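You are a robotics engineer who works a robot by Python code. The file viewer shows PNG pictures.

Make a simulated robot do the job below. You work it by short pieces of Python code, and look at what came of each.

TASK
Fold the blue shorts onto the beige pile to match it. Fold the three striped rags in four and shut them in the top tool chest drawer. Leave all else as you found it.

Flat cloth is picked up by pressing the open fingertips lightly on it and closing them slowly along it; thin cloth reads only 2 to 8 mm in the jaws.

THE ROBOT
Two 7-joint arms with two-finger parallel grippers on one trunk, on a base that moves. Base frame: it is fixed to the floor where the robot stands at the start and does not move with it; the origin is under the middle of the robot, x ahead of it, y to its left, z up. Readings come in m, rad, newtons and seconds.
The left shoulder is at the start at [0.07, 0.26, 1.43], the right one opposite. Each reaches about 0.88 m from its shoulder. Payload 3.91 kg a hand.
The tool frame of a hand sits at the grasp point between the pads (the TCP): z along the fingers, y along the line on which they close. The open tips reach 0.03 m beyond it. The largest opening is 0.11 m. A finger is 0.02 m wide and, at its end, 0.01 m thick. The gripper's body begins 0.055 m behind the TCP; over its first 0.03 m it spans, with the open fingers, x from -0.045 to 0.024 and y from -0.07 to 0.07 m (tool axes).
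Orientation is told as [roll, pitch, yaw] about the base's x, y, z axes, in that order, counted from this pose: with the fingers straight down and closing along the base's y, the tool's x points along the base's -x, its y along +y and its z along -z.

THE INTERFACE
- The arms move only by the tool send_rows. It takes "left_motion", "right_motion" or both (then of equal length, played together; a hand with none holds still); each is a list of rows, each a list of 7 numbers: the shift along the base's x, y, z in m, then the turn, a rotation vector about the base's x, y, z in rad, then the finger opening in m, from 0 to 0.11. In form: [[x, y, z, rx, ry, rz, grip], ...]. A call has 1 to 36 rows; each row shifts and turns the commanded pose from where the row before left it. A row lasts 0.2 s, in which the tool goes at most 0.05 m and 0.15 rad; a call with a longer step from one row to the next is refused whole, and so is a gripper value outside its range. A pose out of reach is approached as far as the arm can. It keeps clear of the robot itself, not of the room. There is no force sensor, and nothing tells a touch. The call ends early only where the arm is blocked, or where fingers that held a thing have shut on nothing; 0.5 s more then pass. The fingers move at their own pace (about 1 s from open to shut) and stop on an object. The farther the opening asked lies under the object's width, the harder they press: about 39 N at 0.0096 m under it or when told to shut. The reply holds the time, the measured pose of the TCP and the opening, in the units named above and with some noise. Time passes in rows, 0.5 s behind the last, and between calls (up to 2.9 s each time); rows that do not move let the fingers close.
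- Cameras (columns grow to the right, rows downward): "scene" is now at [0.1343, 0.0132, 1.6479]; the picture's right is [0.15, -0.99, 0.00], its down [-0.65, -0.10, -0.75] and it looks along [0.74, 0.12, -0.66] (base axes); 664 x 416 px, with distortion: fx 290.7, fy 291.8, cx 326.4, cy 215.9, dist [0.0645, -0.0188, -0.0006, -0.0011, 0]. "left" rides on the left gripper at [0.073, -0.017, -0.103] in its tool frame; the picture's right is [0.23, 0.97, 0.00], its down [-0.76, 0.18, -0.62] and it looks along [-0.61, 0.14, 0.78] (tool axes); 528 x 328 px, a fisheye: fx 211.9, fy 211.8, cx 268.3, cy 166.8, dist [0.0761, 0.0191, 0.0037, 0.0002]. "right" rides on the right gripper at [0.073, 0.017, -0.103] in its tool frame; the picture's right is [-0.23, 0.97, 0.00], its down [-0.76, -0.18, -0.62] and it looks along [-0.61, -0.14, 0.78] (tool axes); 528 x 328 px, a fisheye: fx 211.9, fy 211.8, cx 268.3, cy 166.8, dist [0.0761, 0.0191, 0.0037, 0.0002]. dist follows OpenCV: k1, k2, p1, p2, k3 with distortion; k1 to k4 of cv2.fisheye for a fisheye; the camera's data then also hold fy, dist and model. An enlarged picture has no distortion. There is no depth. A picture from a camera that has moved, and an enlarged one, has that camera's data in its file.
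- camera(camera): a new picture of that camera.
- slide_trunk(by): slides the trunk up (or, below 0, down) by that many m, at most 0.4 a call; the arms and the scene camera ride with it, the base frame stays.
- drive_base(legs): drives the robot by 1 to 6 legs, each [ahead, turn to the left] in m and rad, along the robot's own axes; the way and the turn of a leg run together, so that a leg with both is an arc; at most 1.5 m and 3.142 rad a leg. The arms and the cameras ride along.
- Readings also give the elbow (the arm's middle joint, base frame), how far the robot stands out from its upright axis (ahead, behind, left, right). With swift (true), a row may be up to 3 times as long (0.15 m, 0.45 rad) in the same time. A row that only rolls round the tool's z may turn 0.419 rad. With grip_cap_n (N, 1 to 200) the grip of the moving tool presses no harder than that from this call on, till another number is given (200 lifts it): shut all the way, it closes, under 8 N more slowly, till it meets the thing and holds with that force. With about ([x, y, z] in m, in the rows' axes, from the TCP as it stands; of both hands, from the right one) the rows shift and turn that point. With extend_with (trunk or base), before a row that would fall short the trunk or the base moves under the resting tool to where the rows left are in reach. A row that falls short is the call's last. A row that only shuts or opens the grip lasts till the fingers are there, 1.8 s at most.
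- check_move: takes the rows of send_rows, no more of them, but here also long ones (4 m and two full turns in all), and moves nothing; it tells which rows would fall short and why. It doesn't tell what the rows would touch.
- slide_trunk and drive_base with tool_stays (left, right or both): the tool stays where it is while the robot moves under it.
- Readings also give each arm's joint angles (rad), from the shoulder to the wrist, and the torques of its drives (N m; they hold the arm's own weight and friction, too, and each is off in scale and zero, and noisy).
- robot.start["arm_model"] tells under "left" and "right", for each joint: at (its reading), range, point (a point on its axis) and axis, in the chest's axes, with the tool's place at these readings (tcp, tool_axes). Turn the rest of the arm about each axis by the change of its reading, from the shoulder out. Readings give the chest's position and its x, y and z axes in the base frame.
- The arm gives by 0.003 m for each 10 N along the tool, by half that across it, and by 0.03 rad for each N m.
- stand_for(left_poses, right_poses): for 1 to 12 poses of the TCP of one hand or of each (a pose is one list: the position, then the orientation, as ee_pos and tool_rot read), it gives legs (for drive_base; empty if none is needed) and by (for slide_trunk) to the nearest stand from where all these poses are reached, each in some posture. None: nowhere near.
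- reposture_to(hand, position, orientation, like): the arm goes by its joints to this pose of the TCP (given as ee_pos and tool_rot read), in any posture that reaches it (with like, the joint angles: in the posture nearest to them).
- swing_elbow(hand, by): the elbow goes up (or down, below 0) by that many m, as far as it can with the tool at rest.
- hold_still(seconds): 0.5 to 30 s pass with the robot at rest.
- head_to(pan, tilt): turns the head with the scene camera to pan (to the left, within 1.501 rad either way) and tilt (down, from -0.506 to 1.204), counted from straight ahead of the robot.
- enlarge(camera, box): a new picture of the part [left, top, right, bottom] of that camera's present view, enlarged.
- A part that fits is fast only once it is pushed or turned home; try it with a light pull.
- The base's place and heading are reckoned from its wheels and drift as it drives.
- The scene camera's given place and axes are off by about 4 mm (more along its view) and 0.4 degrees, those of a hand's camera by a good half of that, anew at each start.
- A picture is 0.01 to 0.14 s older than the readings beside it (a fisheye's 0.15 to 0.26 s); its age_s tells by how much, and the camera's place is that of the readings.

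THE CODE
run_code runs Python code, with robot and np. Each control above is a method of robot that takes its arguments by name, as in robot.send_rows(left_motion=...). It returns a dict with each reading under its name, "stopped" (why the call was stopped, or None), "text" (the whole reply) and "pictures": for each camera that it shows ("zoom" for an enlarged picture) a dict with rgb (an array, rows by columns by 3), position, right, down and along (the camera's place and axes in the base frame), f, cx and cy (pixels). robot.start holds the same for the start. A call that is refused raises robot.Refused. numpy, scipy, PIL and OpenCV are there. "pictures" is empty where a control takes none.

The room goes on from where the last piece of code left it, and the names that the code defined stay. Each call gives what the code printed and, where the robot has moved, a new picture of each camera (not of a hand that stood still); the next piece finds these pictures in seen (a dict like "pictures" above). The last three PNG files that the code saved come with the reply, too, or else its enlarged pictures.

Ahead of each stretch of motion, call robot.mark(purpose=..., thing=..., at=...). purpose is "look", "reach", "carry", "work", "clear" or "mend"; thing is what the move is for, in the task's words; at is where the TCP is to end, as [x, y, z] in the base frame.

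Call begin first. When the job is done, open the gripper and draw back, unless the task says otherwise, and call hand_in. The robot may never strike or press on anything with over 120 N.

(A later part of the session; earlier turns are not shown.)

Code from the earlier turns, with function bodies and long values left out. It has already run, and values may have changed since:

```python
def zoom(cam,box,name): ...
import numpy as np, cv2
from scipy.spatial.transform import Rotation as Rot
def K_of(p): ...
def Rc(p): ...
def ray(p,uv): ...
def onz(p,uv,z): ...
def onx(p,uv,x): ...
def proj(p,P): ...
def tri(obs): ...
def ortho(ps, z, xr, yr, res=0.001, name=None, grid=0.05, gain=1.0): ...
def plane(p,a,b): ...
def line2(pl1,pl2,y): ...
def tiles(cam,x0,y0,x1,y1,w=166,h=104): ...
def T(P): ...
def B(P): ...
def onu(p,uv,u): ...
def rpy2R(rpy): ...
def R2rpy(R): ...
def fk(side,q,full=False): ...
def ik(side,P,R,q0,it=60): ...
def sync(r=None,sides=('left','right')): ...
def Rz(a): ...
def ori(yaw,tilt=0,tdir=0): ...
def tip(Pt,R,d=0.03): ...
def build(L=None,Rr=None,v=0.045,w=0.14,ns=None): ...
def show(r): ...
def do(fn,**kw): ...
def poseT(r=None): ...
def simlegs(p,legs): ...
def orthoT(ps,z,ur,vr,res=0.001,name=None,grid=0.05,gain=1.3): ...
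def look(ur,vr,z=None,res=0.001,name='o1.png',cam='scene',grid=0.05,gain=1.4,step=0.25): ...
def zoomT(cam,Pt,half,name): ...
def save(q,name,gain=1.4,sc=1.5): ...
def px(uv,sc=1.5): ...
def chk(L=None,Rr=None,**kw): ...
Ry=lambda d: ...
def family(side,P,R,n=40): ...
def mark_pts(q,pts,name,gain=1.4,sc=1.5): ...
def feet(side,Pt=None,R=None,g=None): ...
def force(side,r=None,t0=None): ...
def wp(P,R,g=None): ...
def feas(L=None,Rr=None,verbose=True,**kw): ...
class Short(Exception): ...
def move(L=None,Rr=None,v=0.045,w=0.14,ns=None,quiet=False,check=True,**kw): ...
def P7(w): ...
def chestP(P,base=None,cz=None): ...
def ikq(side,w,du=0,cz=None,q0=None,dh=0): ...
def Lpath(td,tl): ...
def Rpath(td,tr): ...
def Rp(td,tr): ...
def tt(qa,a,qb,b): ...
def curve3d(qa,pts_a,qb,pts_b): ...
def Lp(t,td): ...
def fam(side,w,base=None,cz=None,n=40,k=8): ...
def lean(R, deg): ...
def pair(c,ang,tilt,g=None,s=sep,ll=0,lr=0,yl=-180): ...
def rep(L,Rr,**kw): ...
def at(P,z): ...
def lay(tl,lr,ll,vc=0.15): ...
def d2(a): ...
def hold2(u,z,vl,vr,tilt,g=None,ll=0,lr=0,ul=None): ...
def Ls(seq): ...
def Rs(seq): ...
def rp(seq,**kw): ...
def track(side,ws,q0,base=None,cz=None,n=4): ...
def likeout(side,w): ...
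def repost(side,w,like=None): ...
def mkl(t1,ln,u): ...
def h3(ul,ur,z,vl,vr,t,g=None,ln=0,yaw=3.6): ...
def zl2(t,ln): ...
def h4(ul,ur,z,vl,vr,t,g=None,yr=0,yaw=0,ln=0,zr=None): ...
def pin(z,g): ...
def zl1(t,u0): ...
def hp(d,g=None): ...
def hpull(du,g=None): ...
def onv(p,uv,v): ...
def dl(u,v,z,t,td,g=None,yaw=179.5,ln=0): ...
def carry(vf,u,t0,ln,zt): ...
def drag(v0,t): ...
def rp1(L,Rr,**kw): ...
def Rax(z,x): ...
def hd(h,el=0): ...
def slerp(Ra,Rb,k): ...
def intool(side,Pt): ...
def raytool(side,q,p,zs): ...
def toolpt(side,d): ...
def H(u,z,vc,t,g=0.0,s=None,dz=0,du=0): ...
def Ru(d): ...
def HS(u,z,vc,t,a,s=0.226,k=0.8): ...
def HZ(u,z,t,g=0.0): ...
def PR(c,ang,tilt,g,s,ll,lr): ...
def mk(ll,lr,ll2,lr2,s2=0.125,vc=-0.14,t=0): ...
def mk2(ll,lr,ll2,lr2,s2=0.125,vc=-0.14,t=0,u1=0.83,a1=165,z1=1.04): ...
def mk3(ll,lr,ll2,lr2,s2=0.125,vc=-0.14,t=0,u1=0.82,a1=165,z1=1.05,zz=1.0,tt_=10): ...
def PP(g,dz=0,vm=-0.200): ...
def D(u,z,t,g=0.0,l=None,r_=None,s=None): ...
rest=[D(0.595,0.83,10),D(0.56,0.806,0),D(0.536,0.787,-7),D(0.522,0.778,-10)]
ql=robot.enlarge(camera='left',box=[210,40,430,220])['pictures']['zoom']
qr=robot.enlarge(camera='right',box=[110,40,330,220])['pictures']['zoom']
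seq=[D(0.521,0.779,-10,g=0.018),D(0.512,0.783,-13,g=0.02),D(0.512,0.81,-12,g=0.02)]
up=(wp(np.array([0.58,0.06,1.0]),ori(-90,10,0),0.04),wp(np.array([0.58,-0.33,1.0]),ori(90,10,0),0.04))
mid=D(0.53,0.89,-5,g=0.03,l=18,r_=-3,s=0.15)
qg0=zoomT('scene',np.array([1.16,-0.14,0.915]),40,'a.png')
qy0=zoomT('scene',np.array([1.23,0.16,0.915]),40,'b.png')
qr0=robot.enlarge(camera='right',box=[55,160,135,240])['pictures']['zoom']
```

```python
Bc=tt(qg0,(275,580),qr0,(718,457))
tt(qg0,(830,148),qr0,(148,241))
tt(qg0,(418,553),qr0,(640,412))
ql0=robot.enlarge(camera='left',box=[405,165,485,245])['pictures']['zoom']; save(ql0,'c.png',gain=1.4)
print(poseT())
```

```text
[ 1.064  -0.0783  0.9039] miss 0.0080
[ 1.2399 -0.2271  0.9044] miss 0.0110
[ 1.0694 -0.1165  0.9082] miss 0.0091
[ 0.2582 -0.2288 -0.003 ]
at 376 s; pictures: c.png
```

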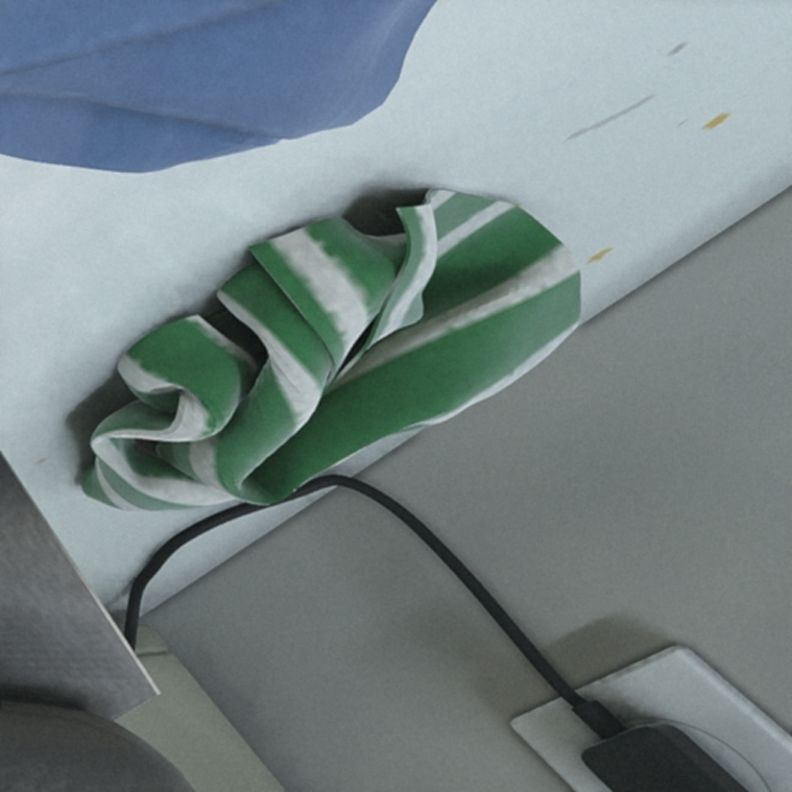

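```python
A=tt(qg0,(137,486),ql0,(397,208)); Bc=tt(qg0,(275,580),ql0,(250,246))
print('A long edge'); curve3d(qg0,[(133,462),(140,440),(165,410),(180,350),(190,290)],ql0,[(397,208),(415,207),(432,203),(428,192),(440,189),(480,195),(505,201),(545,228),(580,262)])
print('A short edge'); curve3d(qg0,[(160,460),(200,435),(250,415),(300,395),(370,378)],ql0,[(397,208),(407,235),(408,255),(395,285),(378,325),(365,350)])
print('B short edge'); curve3d(qg0,[(283,535),(295,495),(315,445),(345,405),(400,370)],ql0,[(250,246),(275,280),(305,320),(330,355),(333,375)])
print('B long edge'); curve3d(qg0,[(250,560),(228,542),(215,500),(205,450)],ql0,[(250,246),(275,237),(305,228),(342,218),(362,236),(404,234)])
```

```text
[ 1.0932 -0.0422  0.9141] miss 0.0007
[ 1.0726 -0.0793  0.8997] miss 0.0010
A long edge
(133, 462) [ 1.1024 -0.0399  0.9145] 0.0
(140, 440) [ 1.1191 -0.0388  0.9066] 0.0
(165, 410) [ 1.1375 -0.043   0.9003] 0.0
(180, 350) [ 1.1632 -0.0445  0.8993] 0.0
(190, 290) [ 1.184  -0.0458  0.9033] 0.0
A short edge
(160, 460) [ 1.091  -0.0503  0.9264] 0.0
(200, 435) [ 1.0984 -0.0606  0.9285] 0.0
(250, 415) [ 1.1005 -0.0747  0.9339] 0.0
(300, 395) [ 1.1034 -0.0885  0.9384] 0.0
(370, 378) [ 1.1202 -0.1032  0.9322] 0.0034
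B short edge
(283, 535) [ 1.0743 -0.0835  0.9148] 0.0
(295, 495) [ 1.077  -0.088   0.9272] 0.0
(315, 445) [ 1.0828 -0.0943  0.9399] 0.0
(345, 405) [ 1.0912 -0.1028  0.9455] 0.0008
(400, 370) [ 1.1253 -0.1129  0.9269] 0.0
B long edge
(250, 560) [ 1.0784 -0.0725  0.901 ] 0.0
(228, 542) [ 1.0837 -0.0661  0.9026] 0.0
(215, 500) [ 1.1011 -0.0607  0.9011] 0.0
(205, 450) [ 1.11   -0.0585  0.9116] 0.0
at 376 s; pictures: none, as the robot has not moved
```

```python
RA=Ru(-15)@ori(-90,54,0)
print(T(RA[:,0]),T(RA[:,1]),T(RA[:,2]))
RS=ori(75,70,75)
Lb=[wp(np.array([0.78,0.0,1.07]),ori(-90,25,0),0.03),wp(np.array([1.035,-0.05,1.105]),RA,0.02)]
Rb=[wp(np.array([0.72,-0.36,1.10]),ori(88,30,50),0.03),wp(np.array([0.83,-0.35,1.22]),RS,0.028)]
print(rp1(Lb,Rb))
GA=np.array([1.108,-0.055,0.919])
w=wp(GA,RA,0.02)
print(fam('left',w,cz=1.425-0.14,k=4))
```

```text
[-0.      0.9659 -0.2588] [0.5878 0.2094 0.7815] [ 0.809  -0.1521 -0.5678]
every row is in reach
[[ 0.8002 -0.033  -0.0826  0.872  -0.1366 -0.7002 -1.1903  0.3626  0.245  -0.2411]
 [ 0.9661  0.233  -0.8419  0.8533 -0.3018 -0.5449 -0.3163  0.3888  0.3249 -0.1953]
 [ 1.1008  0.2933 -1.2346  0.8523 -0.3079 -0.4536  0.0606  0.4049  0.3414 -0.1586]
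 [ 1.4713 -0.3467  2.3178  0.8574  0.2743 -0.3716  2.5757  0.4295  0.1528 -0.057 ]]
at 376 s; pictures: scene
```

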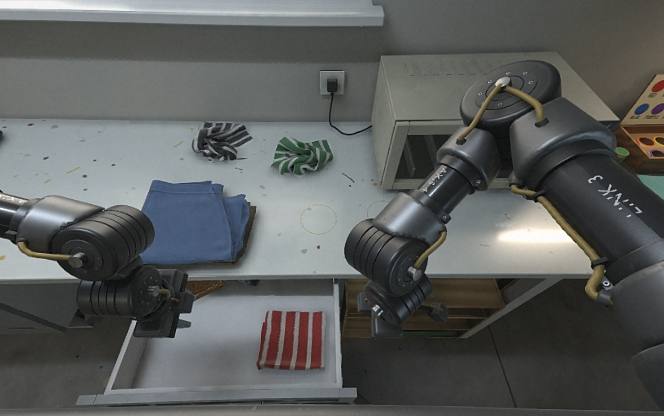

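```python
def rollz(R,d): return R@Rot.from_rotvec([0,0,np.radians(d)]).as_matrix()
def clear(side,Pt,R):
    c=B(Pt); cam=c+R@np.array([0.073,-0.017 if side=='left' else 0.017,-0.133])
    cs=[T(c+R@np.array([x,y,z])) for x in(-0.045,0.024) for y in(-0.068,0.068) for z in(-0.085,-0.12)]
    cs=np.array(cs); print('cam',T(cam).round(3),'body min',cs.min(0).round(3),'max',cs.max(0).round(3))
RA=rollz(ori(-80,53,10),-8); print(T(RA[:,0]),T(RA[:,1]),T(RA[:,2]))
if T(RA[:,0])[2]>0: RA=rollz(ori(-80,53,10),8); print(T(RA[:,0]))
clear('left',GA,RA)
Lb=[wp(np.array([0.78,-0.02,1.07]),ori(-90,25,0),0.03),wp(np.array([1.045,-0.066,1.095]),RA,0.02)]
robot.mark(purpose='reach',thing='green striped rag',at=list(map(float,tip(GA,RA))))
r=move(Lb,Rb,v=0.05,w=0.15)
r=do('slide_trunk',by=-0.14)
ql=robot.enlarge(camera='left',box=[200,60,360,220])['pictures']['zoom']; mark_pts(ql,feet('left',GA),'b.png')
qs=zoomT('scene',np.array([1.10,-0.07,0.92]),30,'a.png'); mark_pts(qs,feet('left',GA),'a.png',gain=1.6)
```

```text
[-0.2544  0.9607 -0.1111] [0.5627 0.2405 0.7909] [ 0.7865  0.1387 -0.6018]
cam [ 0.975 -0.007  0.977] body min [ 0.969 -0.131  0.914] max [ 1.091 -0.027  1.05 ]
t=379.1 stopped=None base=[0.2966, -0.1762, 0.186] chestz=1.426
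 left tipT=[ 1.0459 -0.0647  1.0924] err=[ 0.0005  0.0015 -0.0027] gap=0.0205 q=[ 1.48  0.23 -1.96  1.18 -0.7  -0.75  1.12] elbowT=[0.7  0.09 1.38]
 right tipT=[ 0.8292 -0.3494  1.2198] err=[-0.001   0.0004 -0.0001] gap=0.0291 q=[ 1.38  0.91 -1.64  1.82 -0.25  0.32  1.26] elbowT=[ 0.57 -0.77  1.38]
t=381.4 stopped=None base=[0.2966, -0.1762, 0.186] chestz=1.288
 left tipT=[ 1.0465 -0.0658  0.9528] err=[0. 0. 0.] gap=0.0205 q=[ 1.48  0.23 -1.95  1.17 -0.7  -0.75  1.11] elbowT=[0.7  0.09 1.24]
 right tipT=[ 0.8294 -0.3496  1.0802] err=[0. 0. 0.] gap=0.0291 q=[ 1.37  0.91 -1.63  1.82 -0.26  0.31  1.25] elbowT=[ 0.57 -0.77  1.24]
at 381 s; pictures: scene, right, left, b.png, a.png
```

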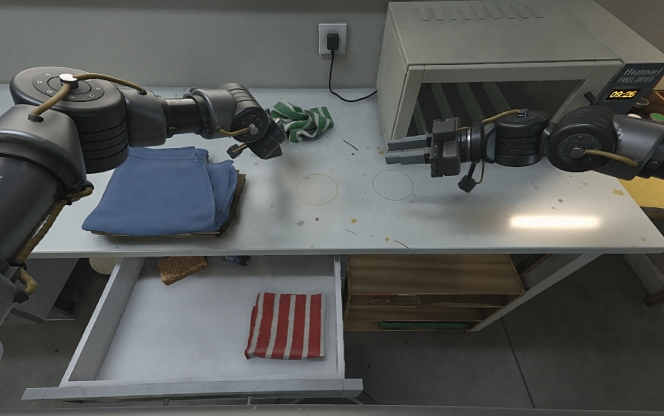

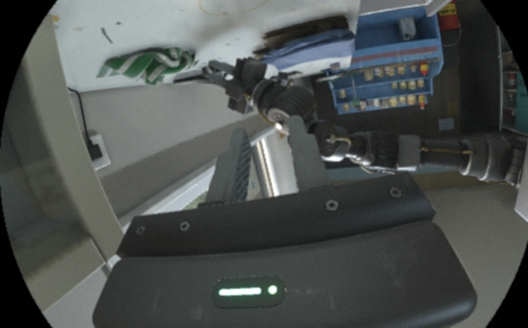

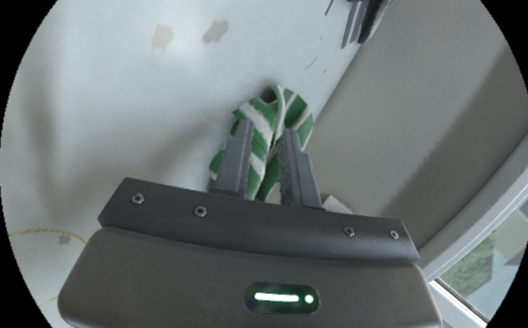

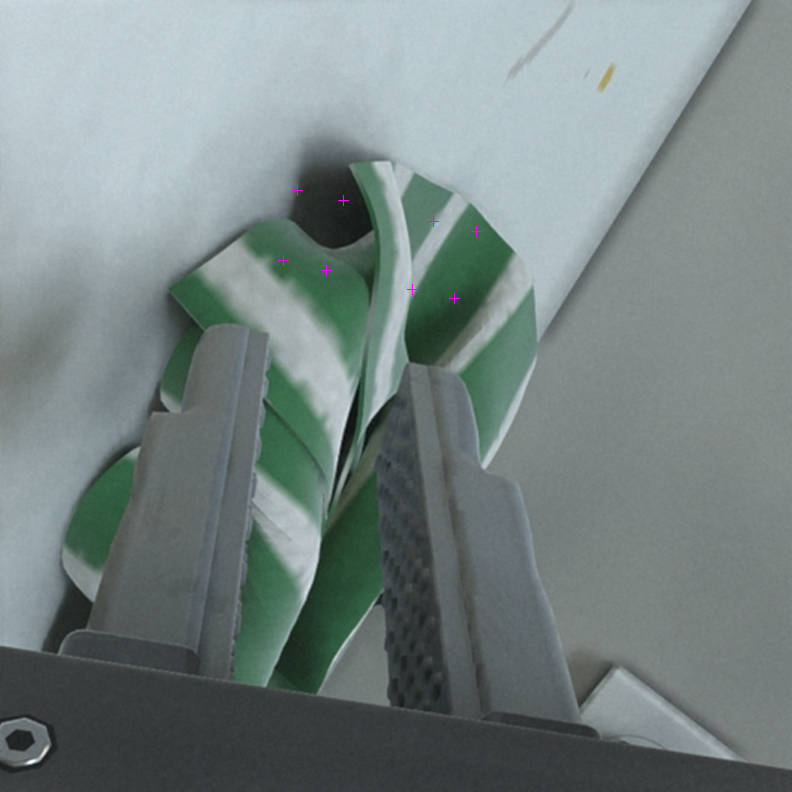

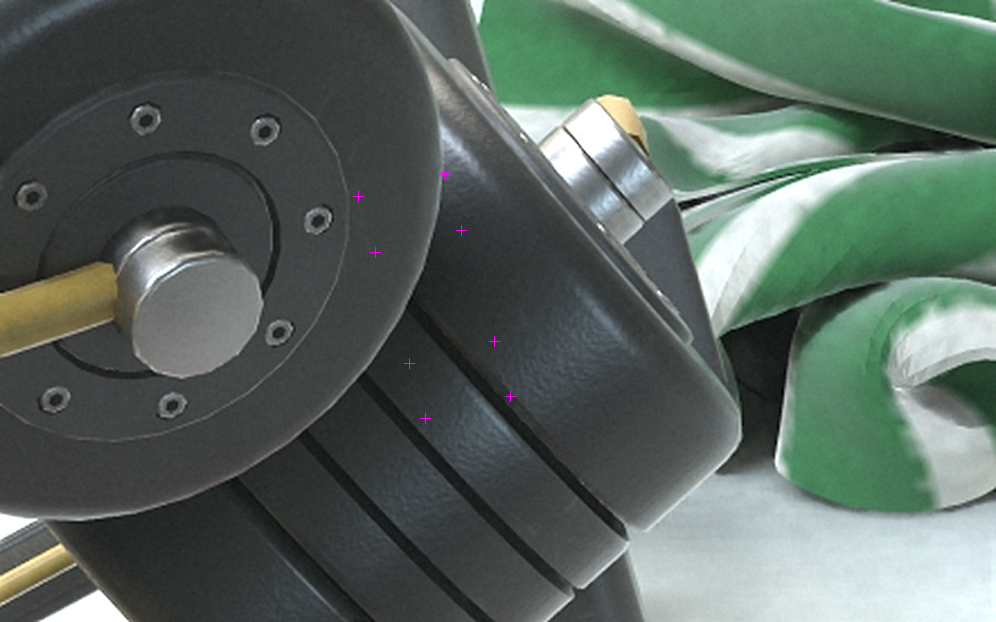

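```python
def inF(G,R,P): return (R.T@(B(np.array(P))-B(G))).round(4)
A=tt(qg0,(137,486),ql,(349,164)); print(inF(GA,RA,A))
Bc=tt(qg0,(275,580),ql,(168,291))
import io,contextlib
def c3(qa,pa,qb,pb):
    buf=io.StringIO()
    with contextlib.redirect_stdout(buf): curve3d(qa,pa,qb,pb)
    out=[]
    for l in buf.getvalue().strip().split('\n'):
        s=l[l.index('[')+1:l.index(']')]; out.append([float(x) for x in s.split()]+[float(l.split()[-1])])
    return np.array(out)
for nm,pa,pb in [('long',[(133,462),(140,440),(165,410)],[(349,164),(370,162),(392,162),(413,170),(450,192)]),('short',[(145,472),(160,460),(180,446),(200,435),(250,415)],[(349,164),(365,195),(374,230),(373,290),(365,360),(358,430)]),('B long',[(250,560),(228,542),(215,500),(205,450)],[(168,291),(205,265),(245,235),(270,219),(290,220),(310,240),(335,249),(372,232)])]:
    print(nm)
    for p in c3(qg0,pa,ql,pb): print(p,inF(GA,RA,p[:3]))
```

```text
[ 1.0963 -0.0416  0.9106] miss 0.0016
[ 0.0167 -0.01   -0.0023]
[ 1.0735 -0.0795  0.8976] miss 0.0009
long
[ 1.1045 -0.0394  0.9124  0.    ] [ 0.0166 -0.0034  0.0034]
[ 1.1163 -0.0395  0.9093  0.    ] [0.0139 0.0007 0.0145]
[ 1.1406 -0.0422  0.8975  0.    ] [0.0064 0.0044 0.0404]
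short
[ 1.0945 -0.045   0.9179  0.0006] [ 0.0132 -0.0061 -0.0086]
[ 1.1052 -0.0469  0.9122  0.0003] [ 0.0092 -0.005   0.003 ]
[ 1.1041 -0.0533  0.9189  0.    ] [ 0.0026 -0.0019 -0.0028]
[ 1.1064 -0.0588  0.9208  0.    ] [-0.0034 -0.0004 -0.0029]
[ 1.1072 -0.0732  0.9275  0.    ] [-0.0182  0.0019 -0.0083]
B long
[ 1.0807 -0.0719  0.8986  0.    ] [-0.007  -0.0356 -0.0115]
[ 1.0866 -0.0655  0.8996  0.    ] [-0.0025 -0.0299 -0.0066]
[ 1.1033 -0.0602  0.899   0.    ] [-0.0016 -0.0197  0.0076]
[ 1.1107 -0.0584  0.9109  0.    ] [-0.0031 -0.0057  0.0065]
at 381 s; pictures: none, as the robot has not moved
```

```python
GA=np.array([1.1155,-0.049,0.9148])
clear('left',GA,RA)
r=move([wp(np.array([1.088,-0.053,0.920]),RA,0.018),wp(GA,RA,0.018)],None,v=0.02)
ql=robot.enlarge(camera='left',box=[215,80,315,180])['pictures']['zoom']; save(ql,'b.png')
qr=robot.enlarge(camera='right',box=[150,35,230,115])['pictures']['zoom']; save(qr,'c.png')
```

```text
cam [ 0.983 -0.001  0.973] body min [ 0.977 -0.125  0.91 ] max [ 1.098 -0.021  1.046]
t=382.7 stopped=None base=[0.2966, -0.1762, 0.186] chestz=1.288
 left tipT=[ 1.1147 -0.0496  0.9159] err=[-0.0005 -0.0008  0.0012] gap=0.0174 q=[ 1.35  0.04 -1.99  0.56 -0.49 -0.43  0.87] elbowT=[0.69 0.02 1.19]
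 right tipT=[ 0.829  -0.3503  1.0802] err=[-0.0003 -0.0008 -0.0001] gap=0.0291 q=[ 1.37  0.91 -1.63  1.82 -0.26  0.31  1.25] elbowT=[ 0.57 -0.77  1.24]
at 383 s; pictures: scene, left, b.png, c.png
```

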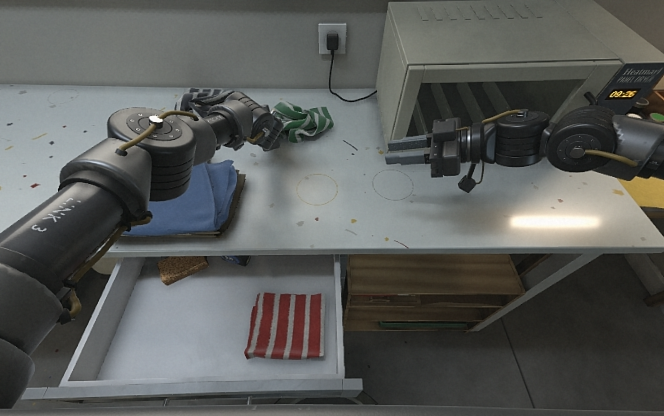

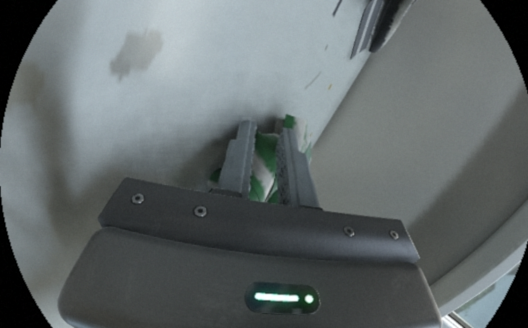

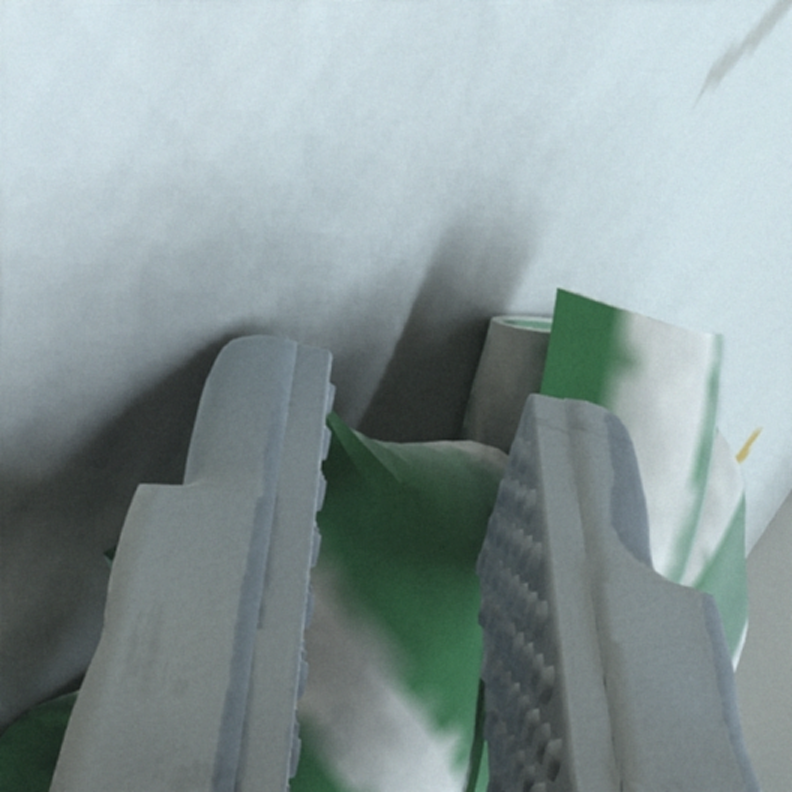

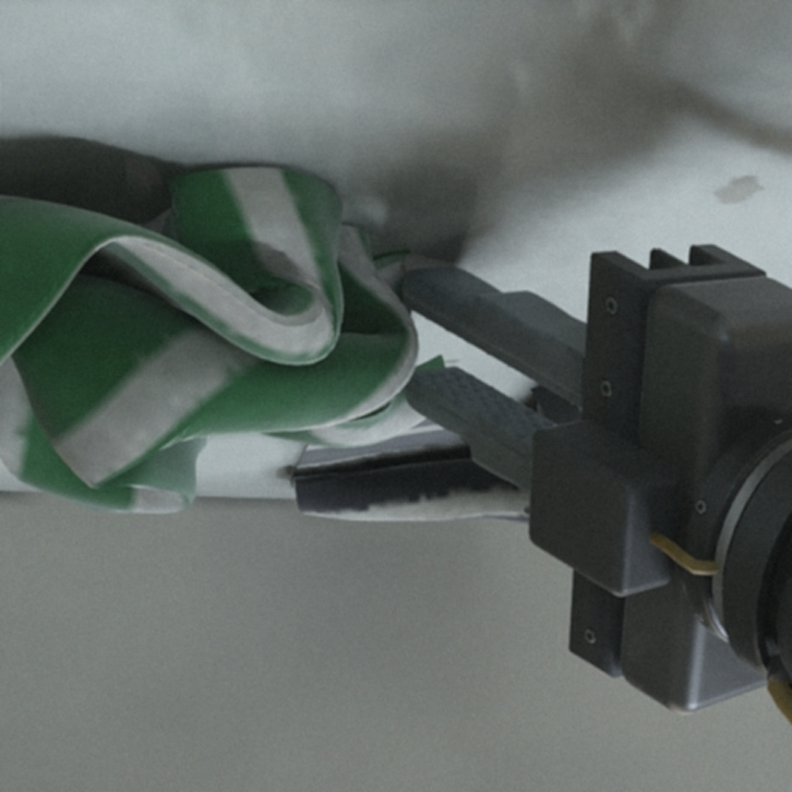

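```python
A=tt(ql,(558,290),qr,(443,356)); print(intool('left',A).round(4))
print(intool('left',tt(ql,(483,560),qr,(408,385))).round(4))
for p in [(558,290),(622,308),(720,335),(540,395),(533,395)]: print(p,raytool('left',ql,p,(-0.005,0.0,0.005,0.01,0.02)))
```

```text
[ 1.1207 -0.0313  0.9202] miss 0.0044
[0.015  0.0114 0.0033]
[ 1.1173 -0.0557  0.9299] miss 0.0073
[-0.0085  0.0113 -0.0085]
(558, 290) [array([ 0.0192,  0.0077, -0.005 ]), array([0.0171, 0.0086, 0.    ]), array([0.015 , 0.0096, 0.005 ]), array([0.013 , 0.0105, 0.01  ]), array([0.0088, 0.0124, 0.02  ])]
(622, 308) [array([ 0.0189,  0.0136, -0.005 ]), array([0.0168, 0.0148, 0.    ]), array([0.0147, 0.0159, 0.005 ]), array([0.0126, 0.0171, 0.01  ]), array([0.0085, 0.0194, 0.02  ])]
(720, 335) [array([ 0.0184,  0.0228, -0.005 ]), array([0.0163, 0.0243, 0.    ]), array([0.0142, 0.0258, 0.005 ]), array([0.0121, 0.0274, 0.01  ]), array([0.0079, 0.0304, 0.02  ])]
(540, 395) [array([ 0.0091,  0.0089, -0.005 ]), array([0.0066, 0.0099, 0.    ]), array([0.0042, 0.0109, 0.005 ]), array([0.0017, 0.0119, 0.01  ]), array([-0.0032,  0.0139,  0.02  ])]
(533, 395) [array([ 0.009 ,  0.0083, -0.005 ]), array([0.0065, 0.0093, 0.    ]), array([0.004 , 0.0102, 0.005 ]), array([0.0016, 0.0112, 0.01  ]), array([-0.0034,  0.0131,  0.02  ])]
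at 383 s; pictures: none, as the robot has not moved
```

```python
yA=T(RA[:,1])
G1=GA+np.array([-0.012,-0.002,0.001]); G2=GA+0.007*yA+np.array([-0.010,-0.001,0.002]); G3=GA+0.007*yA+np.array([0.001,0.002,0.0005])
robot.mark(purpose='mend',thing='green striped rag',at=list(map(float,tip(G3,RA))))
r=move([wp(G1,RA,0.018),wp(G2,RA,0.032),wp(G2+np.array([0.002,0,0]),RA,0.032),wp(G3,RA,0.032)],None,v=0.012)
ql=robot.enlarge(camera='left',box=[215,80,315,180])['pictures']['zoom']; save(ql,'b.png')
qr=robot.enlarge(camera='right',box=[165,45,225,105])['pictures']['zoom']; save(qr,'c.png',gain=1.8)
```

```text
t=384.1 stopped=None base=[0.2965, -0.1762, 0.186] chestz=1.288
 left tipT=[ 1.1195 -0.0451  0.9217] err=[-0.0009 -0.0001  0.0009] gap=0.0319 q=[ 1.36  0.04 -1.98  0.53 -0.49 -0.41  0.84] elbowT=[0.69 0.01 1.2 ]
 right tipT=[ 0.8291 -0.35    1.08  ] err=[-0.0002 -0.0005 -0.0003] gap=0.0291 q=[ 1.37  0.91 -1.63  1.82 -0.26  0.31  1.25] elbowT=[ 0.57 -0.77  1.24]
at 384 s; pictures: scene, left, b.png, c.png
```

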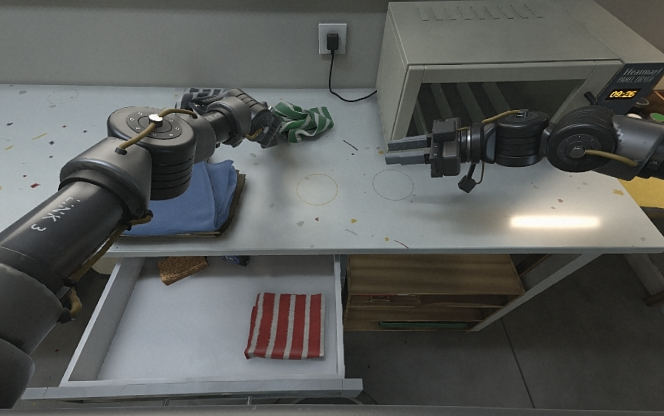

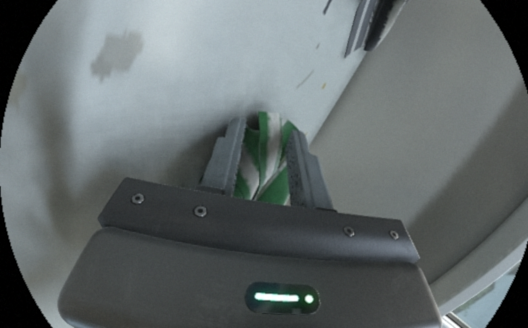

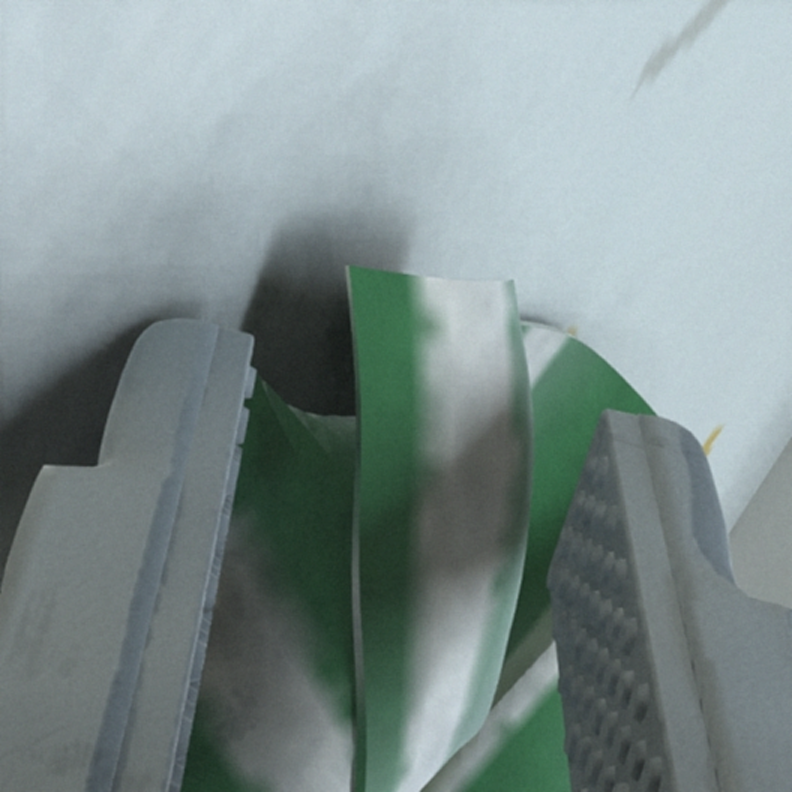

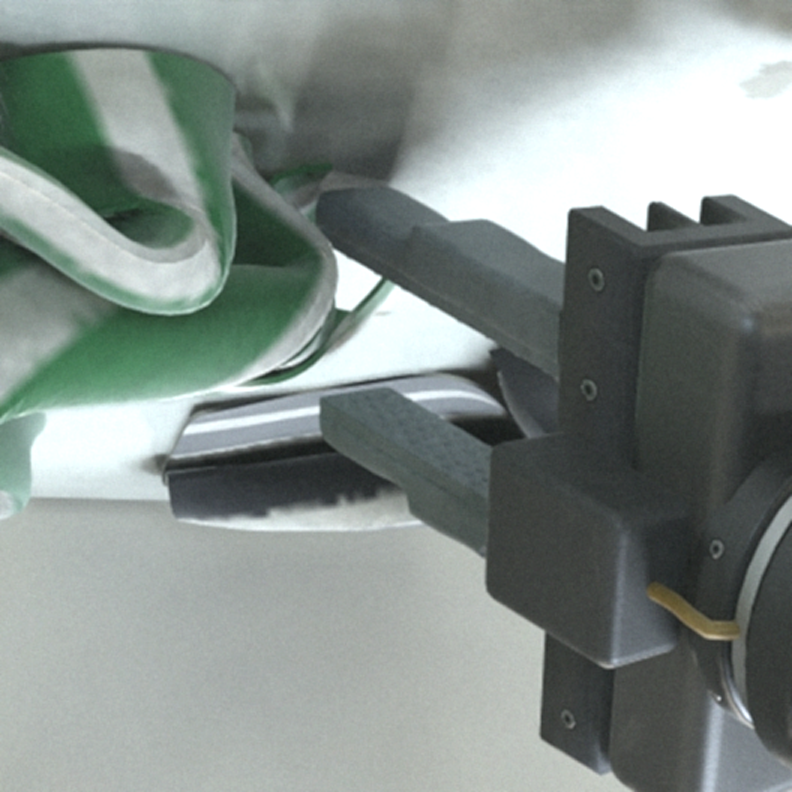

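```python
A=tt(ql,(348,267),qr,(394,277)); print(intool('left',A).round(4))
print('upper finger corner',intool('left',tt(ql,(548,595),qr,(321,397))).round(4))
for p in c3(ql,[(356,400),(354,500),(352,600),(352,700),(356,780)],qr,[(394,277),(375,298),(350,322),(325,345),(295,368),(250,384)]): print(p,intool('left',p[:3]).round(4))
print('long edge')
for p in c3(ql,[(415,277),(470,281),(513,280)],qr,[(394,277),(375,298),(350,322),(325,345),(300,360)]): print(p,intool('left',p[:3]).round(4))
for p in [(348,267),(356,400),(352,600),(513,280)]: print(p,raytool('left',ql,p,(-0.015,-0.01,-0.005,0.0,0.005,0.01)))
```

```text
[ 1.1105 -0.0322  0.9152] miss 0.0069
[ 0.0157 -0.0069 -0.0026]
[ 1.1261 -0.0517  0.9397] miss 0.0029
upper finger corner [-0.0097  0.0166 -0.0078]
[ 1.1061 -0.0404  0.9204  0.0003] [ 0.0084 -0.0072 -0.0103]
[ 1.1055 -0.0477  0.9246  0.    ] [ 0.0011 -0.006  -0.0143]
[ 1.1056 -0.0556  0.929   0.    ] [-0.007  -0.0044 -0.018 ]
[ 1.106  -0.0637  0.9335  0.    ] [-0.0154 -0.0025 -0.0215]
[ 1.1071 -0.0706  0.9373  0.    ] [-0.0227 -0.0006 -0.0239]
long edge
[ 1.1133 -0.0304  0.9169  0.0007] [ 0.0166 -0.0035 -0.0012]
[ 1.1185 -0.0292  0.9187  0.    ] [0.0162 0.0011 0.002 ]
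[ 1.1239 -0.0281  0.92    0.    ] [0.0158 0.0054 0.0056]
(348, 267) [array([ 0.0223, -0.0108, -0.015 ]), array([ 0.0202, -0.0105, -0.01  ]), array([ 0.018 , -0.0103, -0.005 ]), array([ 0.0159, -0.0101,  0.    ]), array([ 0.0138, -0.0098,  0.005 ]), array([ 0.0116, -0.0096,  0.01  ])]
(356, 400) [array([ 0.011 , -0.0078, -0.015 ]), array([ 0.0084, -0.0074, -0.01  ]), array([ 0.0058, -0.0071, -0.005 ]), array([ 0.0032, -0.0067,  0.    ]), array([ 0.0005, -0.0063,  0.005 ]), array([-0.0021, -0.006 ,  0.01  ])]
(352, 600) [array([-0.009 , -0.0041, -0.015 ]), array([-0.0125, -0.0035, -0.01  ]), array([-0.016, -0.003, -0.005]), array([-0.0194, -0.0025,  0.    ]), array([-0.0229, -0.002 ,  0.005 ]), array([-0.0263, -0.0014,  0.01  ])]
(513, 280) [array([ 0.0242,  0.0022, -0.015 ]), array([ 0.0222,  0.003 , -0.01  ]), array([ 0.0201,  0.0038, -0.005 ]), array([0.018 , 0.0046, 0.    ]), array([0.016 , 0.0054, 0.005 ]), array([0.0139, 0.0061, 0.01  ])]
at 384 s; pictures: none, as the robot has not moved
```

```python
Gc=toolpt('left',[0,0,0])
G1=toolpt('left',[0.006,0.0025,0.006]); G2=toolpt('left',[0.007,0.0,0.012]); G3=toolpt('left',[0.007,-0.001,0.014])
print(Gc,G1,G2,G3); clear('left',G3,RA)
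r=move([wp(G1,RA,0.029),wp(G2,RA,0.018),wp(G3,RA,0.0)],None,v=0.012)
ql=robot.enlarge(camera='left',box=[215,80,315,180])['pictures']['zoom']; save(ql,'b.png')
qr=robot.enlarge(camera='right',box=[165,45,225,105])['pictures']['zoom']; save(qr,'c.png',gain=1.8)
```

```text
[ 1.1204 -0.0453  0.9208] [ 1.125  -0.0381  0.9185] [ 1.1281 -0.0369  0.9128] [ 1.1291 -0.0369  0.9108]
cam [0.996 0.011 0.969] body min [ 0.99  -0.113  0.906] max [ 1.112 -0.009  1.042]
t=386.0 stopped=None base=[0.2966, -0.1762, 0.186] chestz=1.288
 left tipT=[ 1.1285 -0.0363  0.9109] err=[-0.0005  0.0003  0.0002] gap=0.0019 q=[ 1.3  -0.04 -1.97  0.3  -0.45 -0.29  0.76] elbowT=[ 0.69 -0.01  1.18]
 right tipT=[ 0.8297 -0.3496  1.0796] err=[ 0.0003  0.     -0.0006] gap=0.0291 q=[ 1.37  0.91 -1.63  1.82 -0.26  0.32  1.25] elbowT=[ 0.57 -0.77  1.24]
at 386 s; pictures: scene, left, b.png, c.png
```

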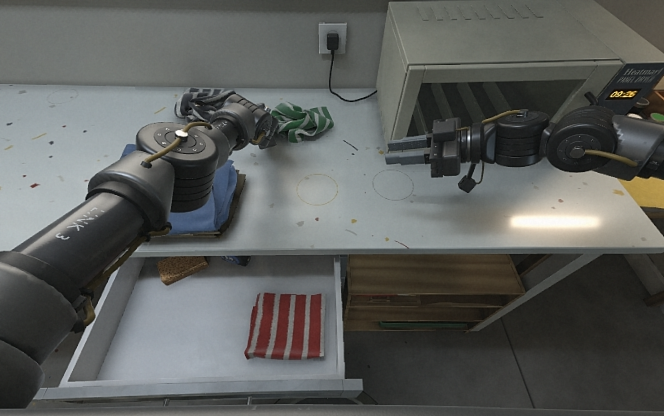

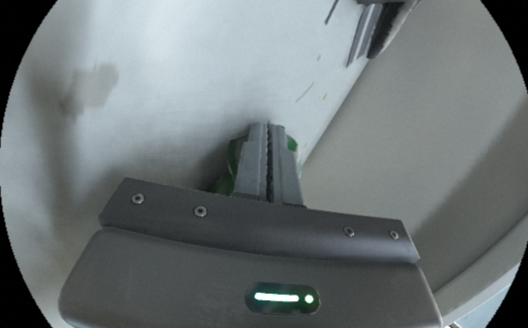

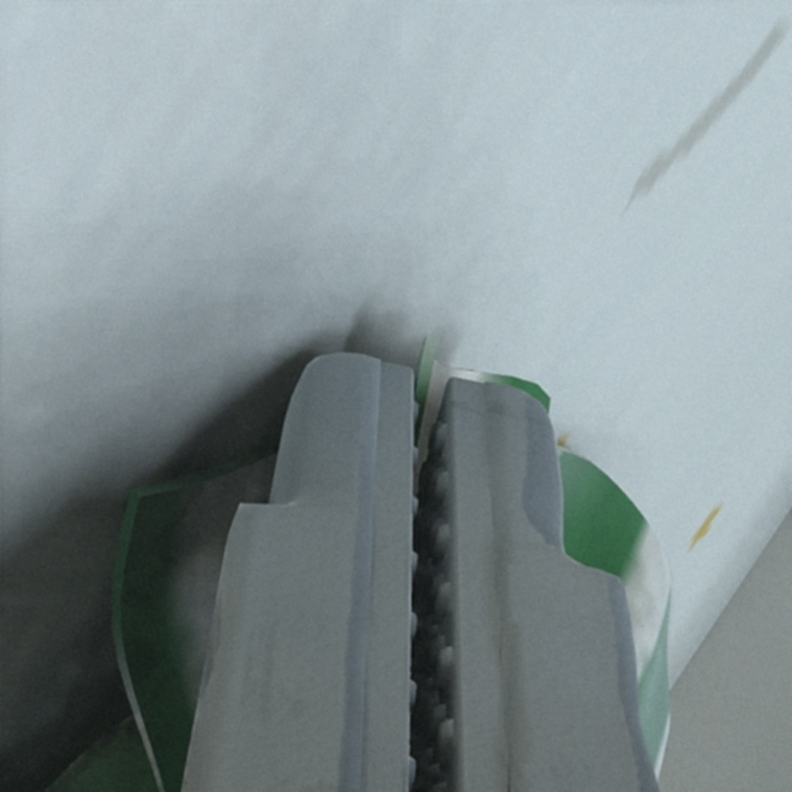

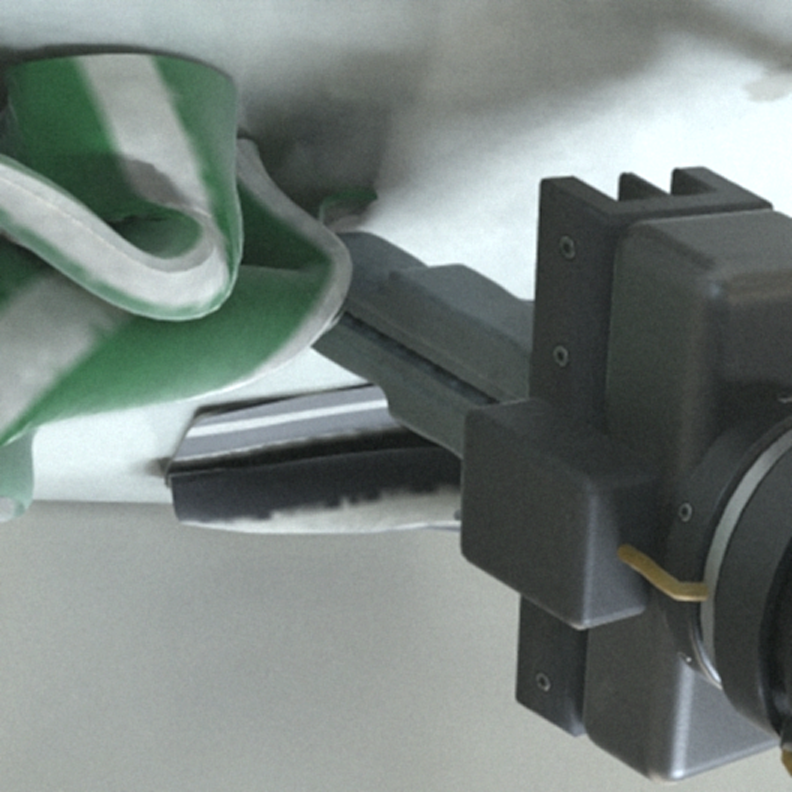

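```python
robot.mark(purpose='work',thing='green striped rag',at=list(map(float,tip(np.array([1.06,-0.06,1.03]),RA))))
r=move([wp(np.array([1.115,-0.04,0.95]),RA,0.0),wp(np.array([1.06,-0.06,1.03]),ori(-85,50,5),0.0)],None,v=0.03)
ql=robot.enlarge(camera='left',box=[150,50,370,230])['pictures']['zoom']; save(ql,'b.png')
qr=robot.enlarge(camera='right',box=[110,25,250,145])['pictures']['zoom']; save(qr,'c.png',gain=1.6)
qs=zoomT('scene',np.array([1.1,-0.12,0.96]),55,'a.png')
```

```text
t=388.4 stopped=None base=[0.2966, -0.1762, 0.186] chestz=1.285
 left tipT=[ 1.0595 -0.0588  1.0309] err=[-0.0007  0.001   0.0009] gap=0.0019 q=[ 1.66  0.27 -1.96  1.22 -0.8  -0.56  0.97] elbowT=[0.7 0.1 1.3]
 right tipT=[ 0.8297 -0.3496  1.0795] err=[ 0.0003  0.     -0.0007] gap=0.0291 q=[ 1.37  0.91 -1.63  1.82 -0.26  0.31  1.26] elbowT=[ 0.57 -0.77  1.23]
at 388 s; pictures: scene, left, b.png, c.png, a.png
```

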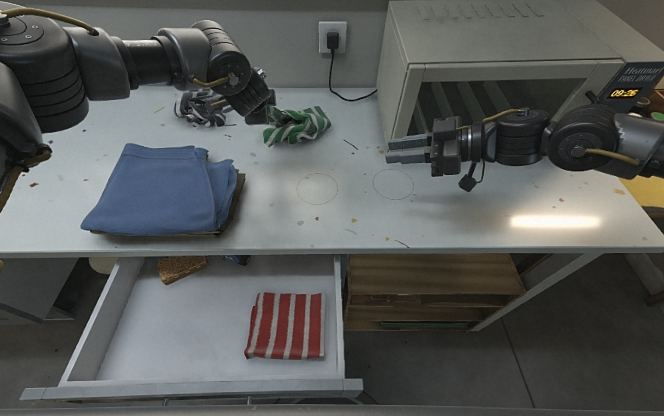

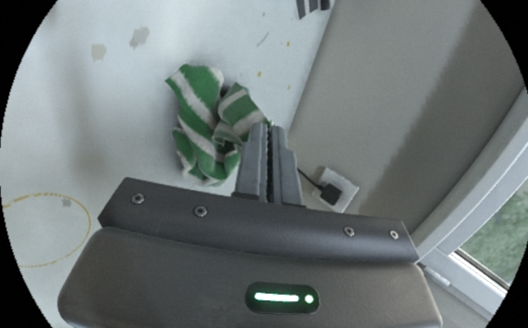

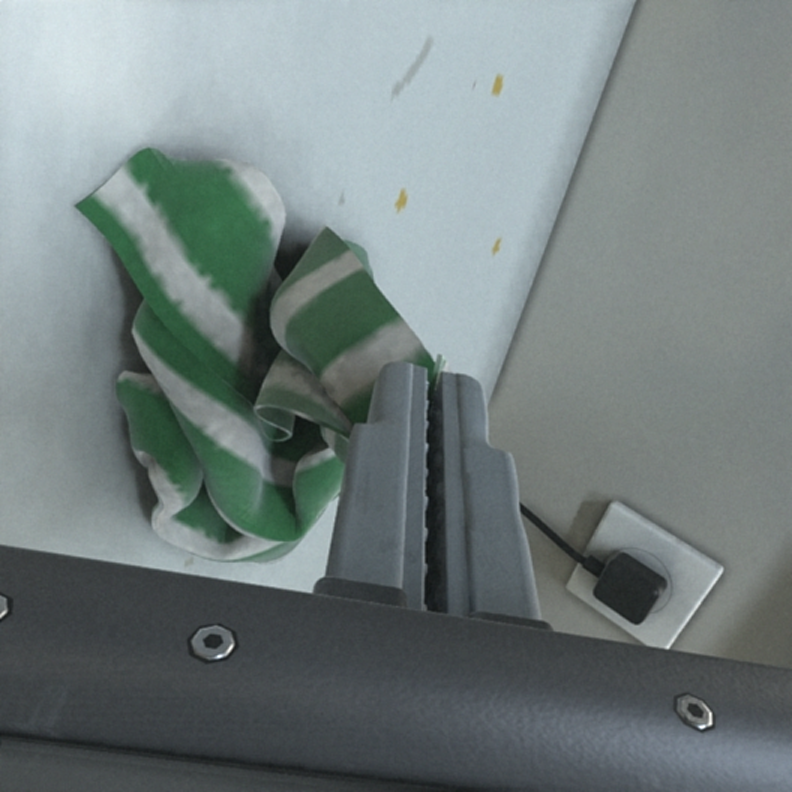

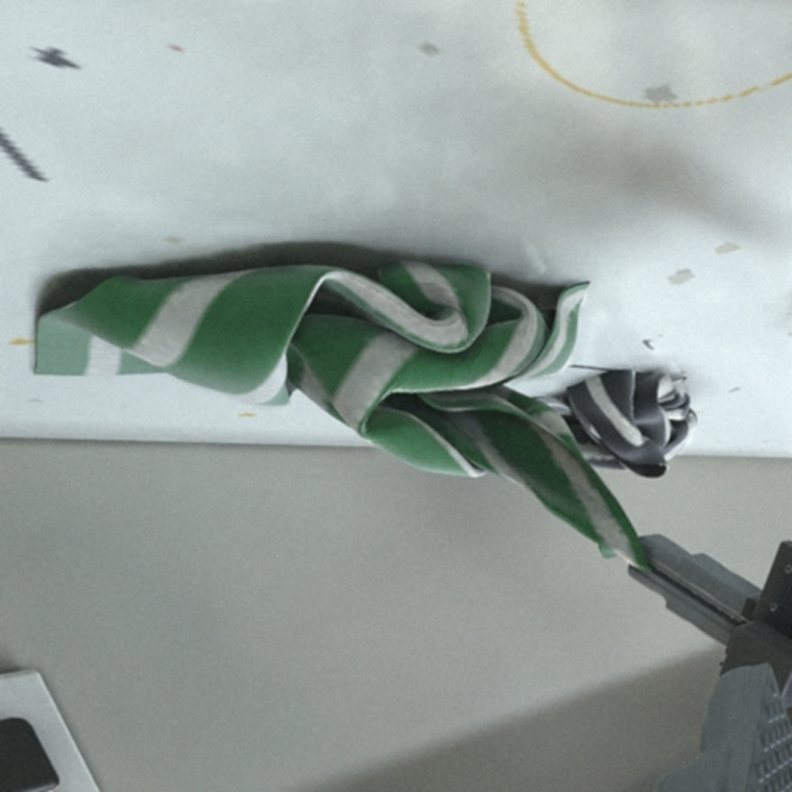

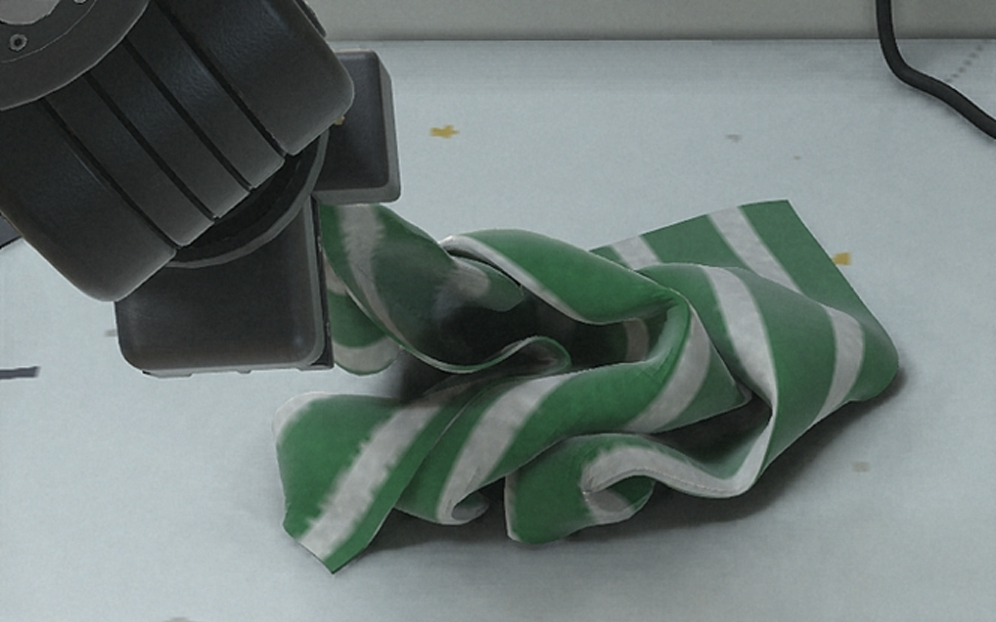

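```python
Lb=[wp(np.array([1.02,-0.10,1.14]),ori(-88,48,2),0.0),wp(np.array([0.86,-0.13,1.225]),ori(-90,35,0),0.0)]
Rb=[wp(np.array([0.82,-0.37,1.04]),RS,0.028),wp(np.array([0.80,-0.37,1.0]),RS,0.028)]
print(rp1(Lb,Rb))
r=move(Lb,Rb,v=0.045)
r=do('slide_trunk',by=0.14)
ql=robot.enlarge(camera='left',box=[100,20,330,230])['pictures']['zoom']; save(ql,'b.png')
qr=robot.enlarge(camera='right',box=[150,10,380,230])['pictures']['zoom']; save(qr,'c.png',gain=1.6)
qs=zoomT('scene',np.array([0.86,-0.14,1.13]),100,'a.png')
```

```text
every row is in reach
t=390.7 stopped=None base=[0.2966, -0.1762, 0.186] chestz=1.285
 left tipT=[ 0.8596 -0.1286  1.226 ] err=[-0.0006  0.001   0.001 ] gap=0.0019 q=[ 2.28  0.22 -1.95  1.83 -1.21  0.01  1.59] elbowT=[0.62 0.09 1.52]
 right tipT=[ 0.8005 -0.3706  0.999 ] err=[ 0.0007 -0.0005 -0.0009] gap=0.0291 q=[ 1.22  0.95 -1.68  1.8  -0.16  0.34  1.1 ] elbowT=[ 0.55 -0.78  1.2 ]
t=393.3 stopped=None base=[0.2966, -0.1762, 0.186] chestz=1.425
 left tipT=[ 0.8598 -0.1295  1.3654] err=[0. 0. 0.] gap=0.0019 q=[ 2.28  0.22 -1.95  1.83 -1.21  0.01  1.59] elbowT=[0.62 0.09 1.66]
 right tipT=[ 0.8003 -0.3703  1.1387] err=[0. 0. 0.] gap=0.0291 q=[ 1.23  0.95 -1.7   1.8  -0.15  0.34  1.11] elbowT=[ 0.55 -0.78  1.34]
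at 396 s; pictures: scene, right, left, b.png, c.png, a.png
```

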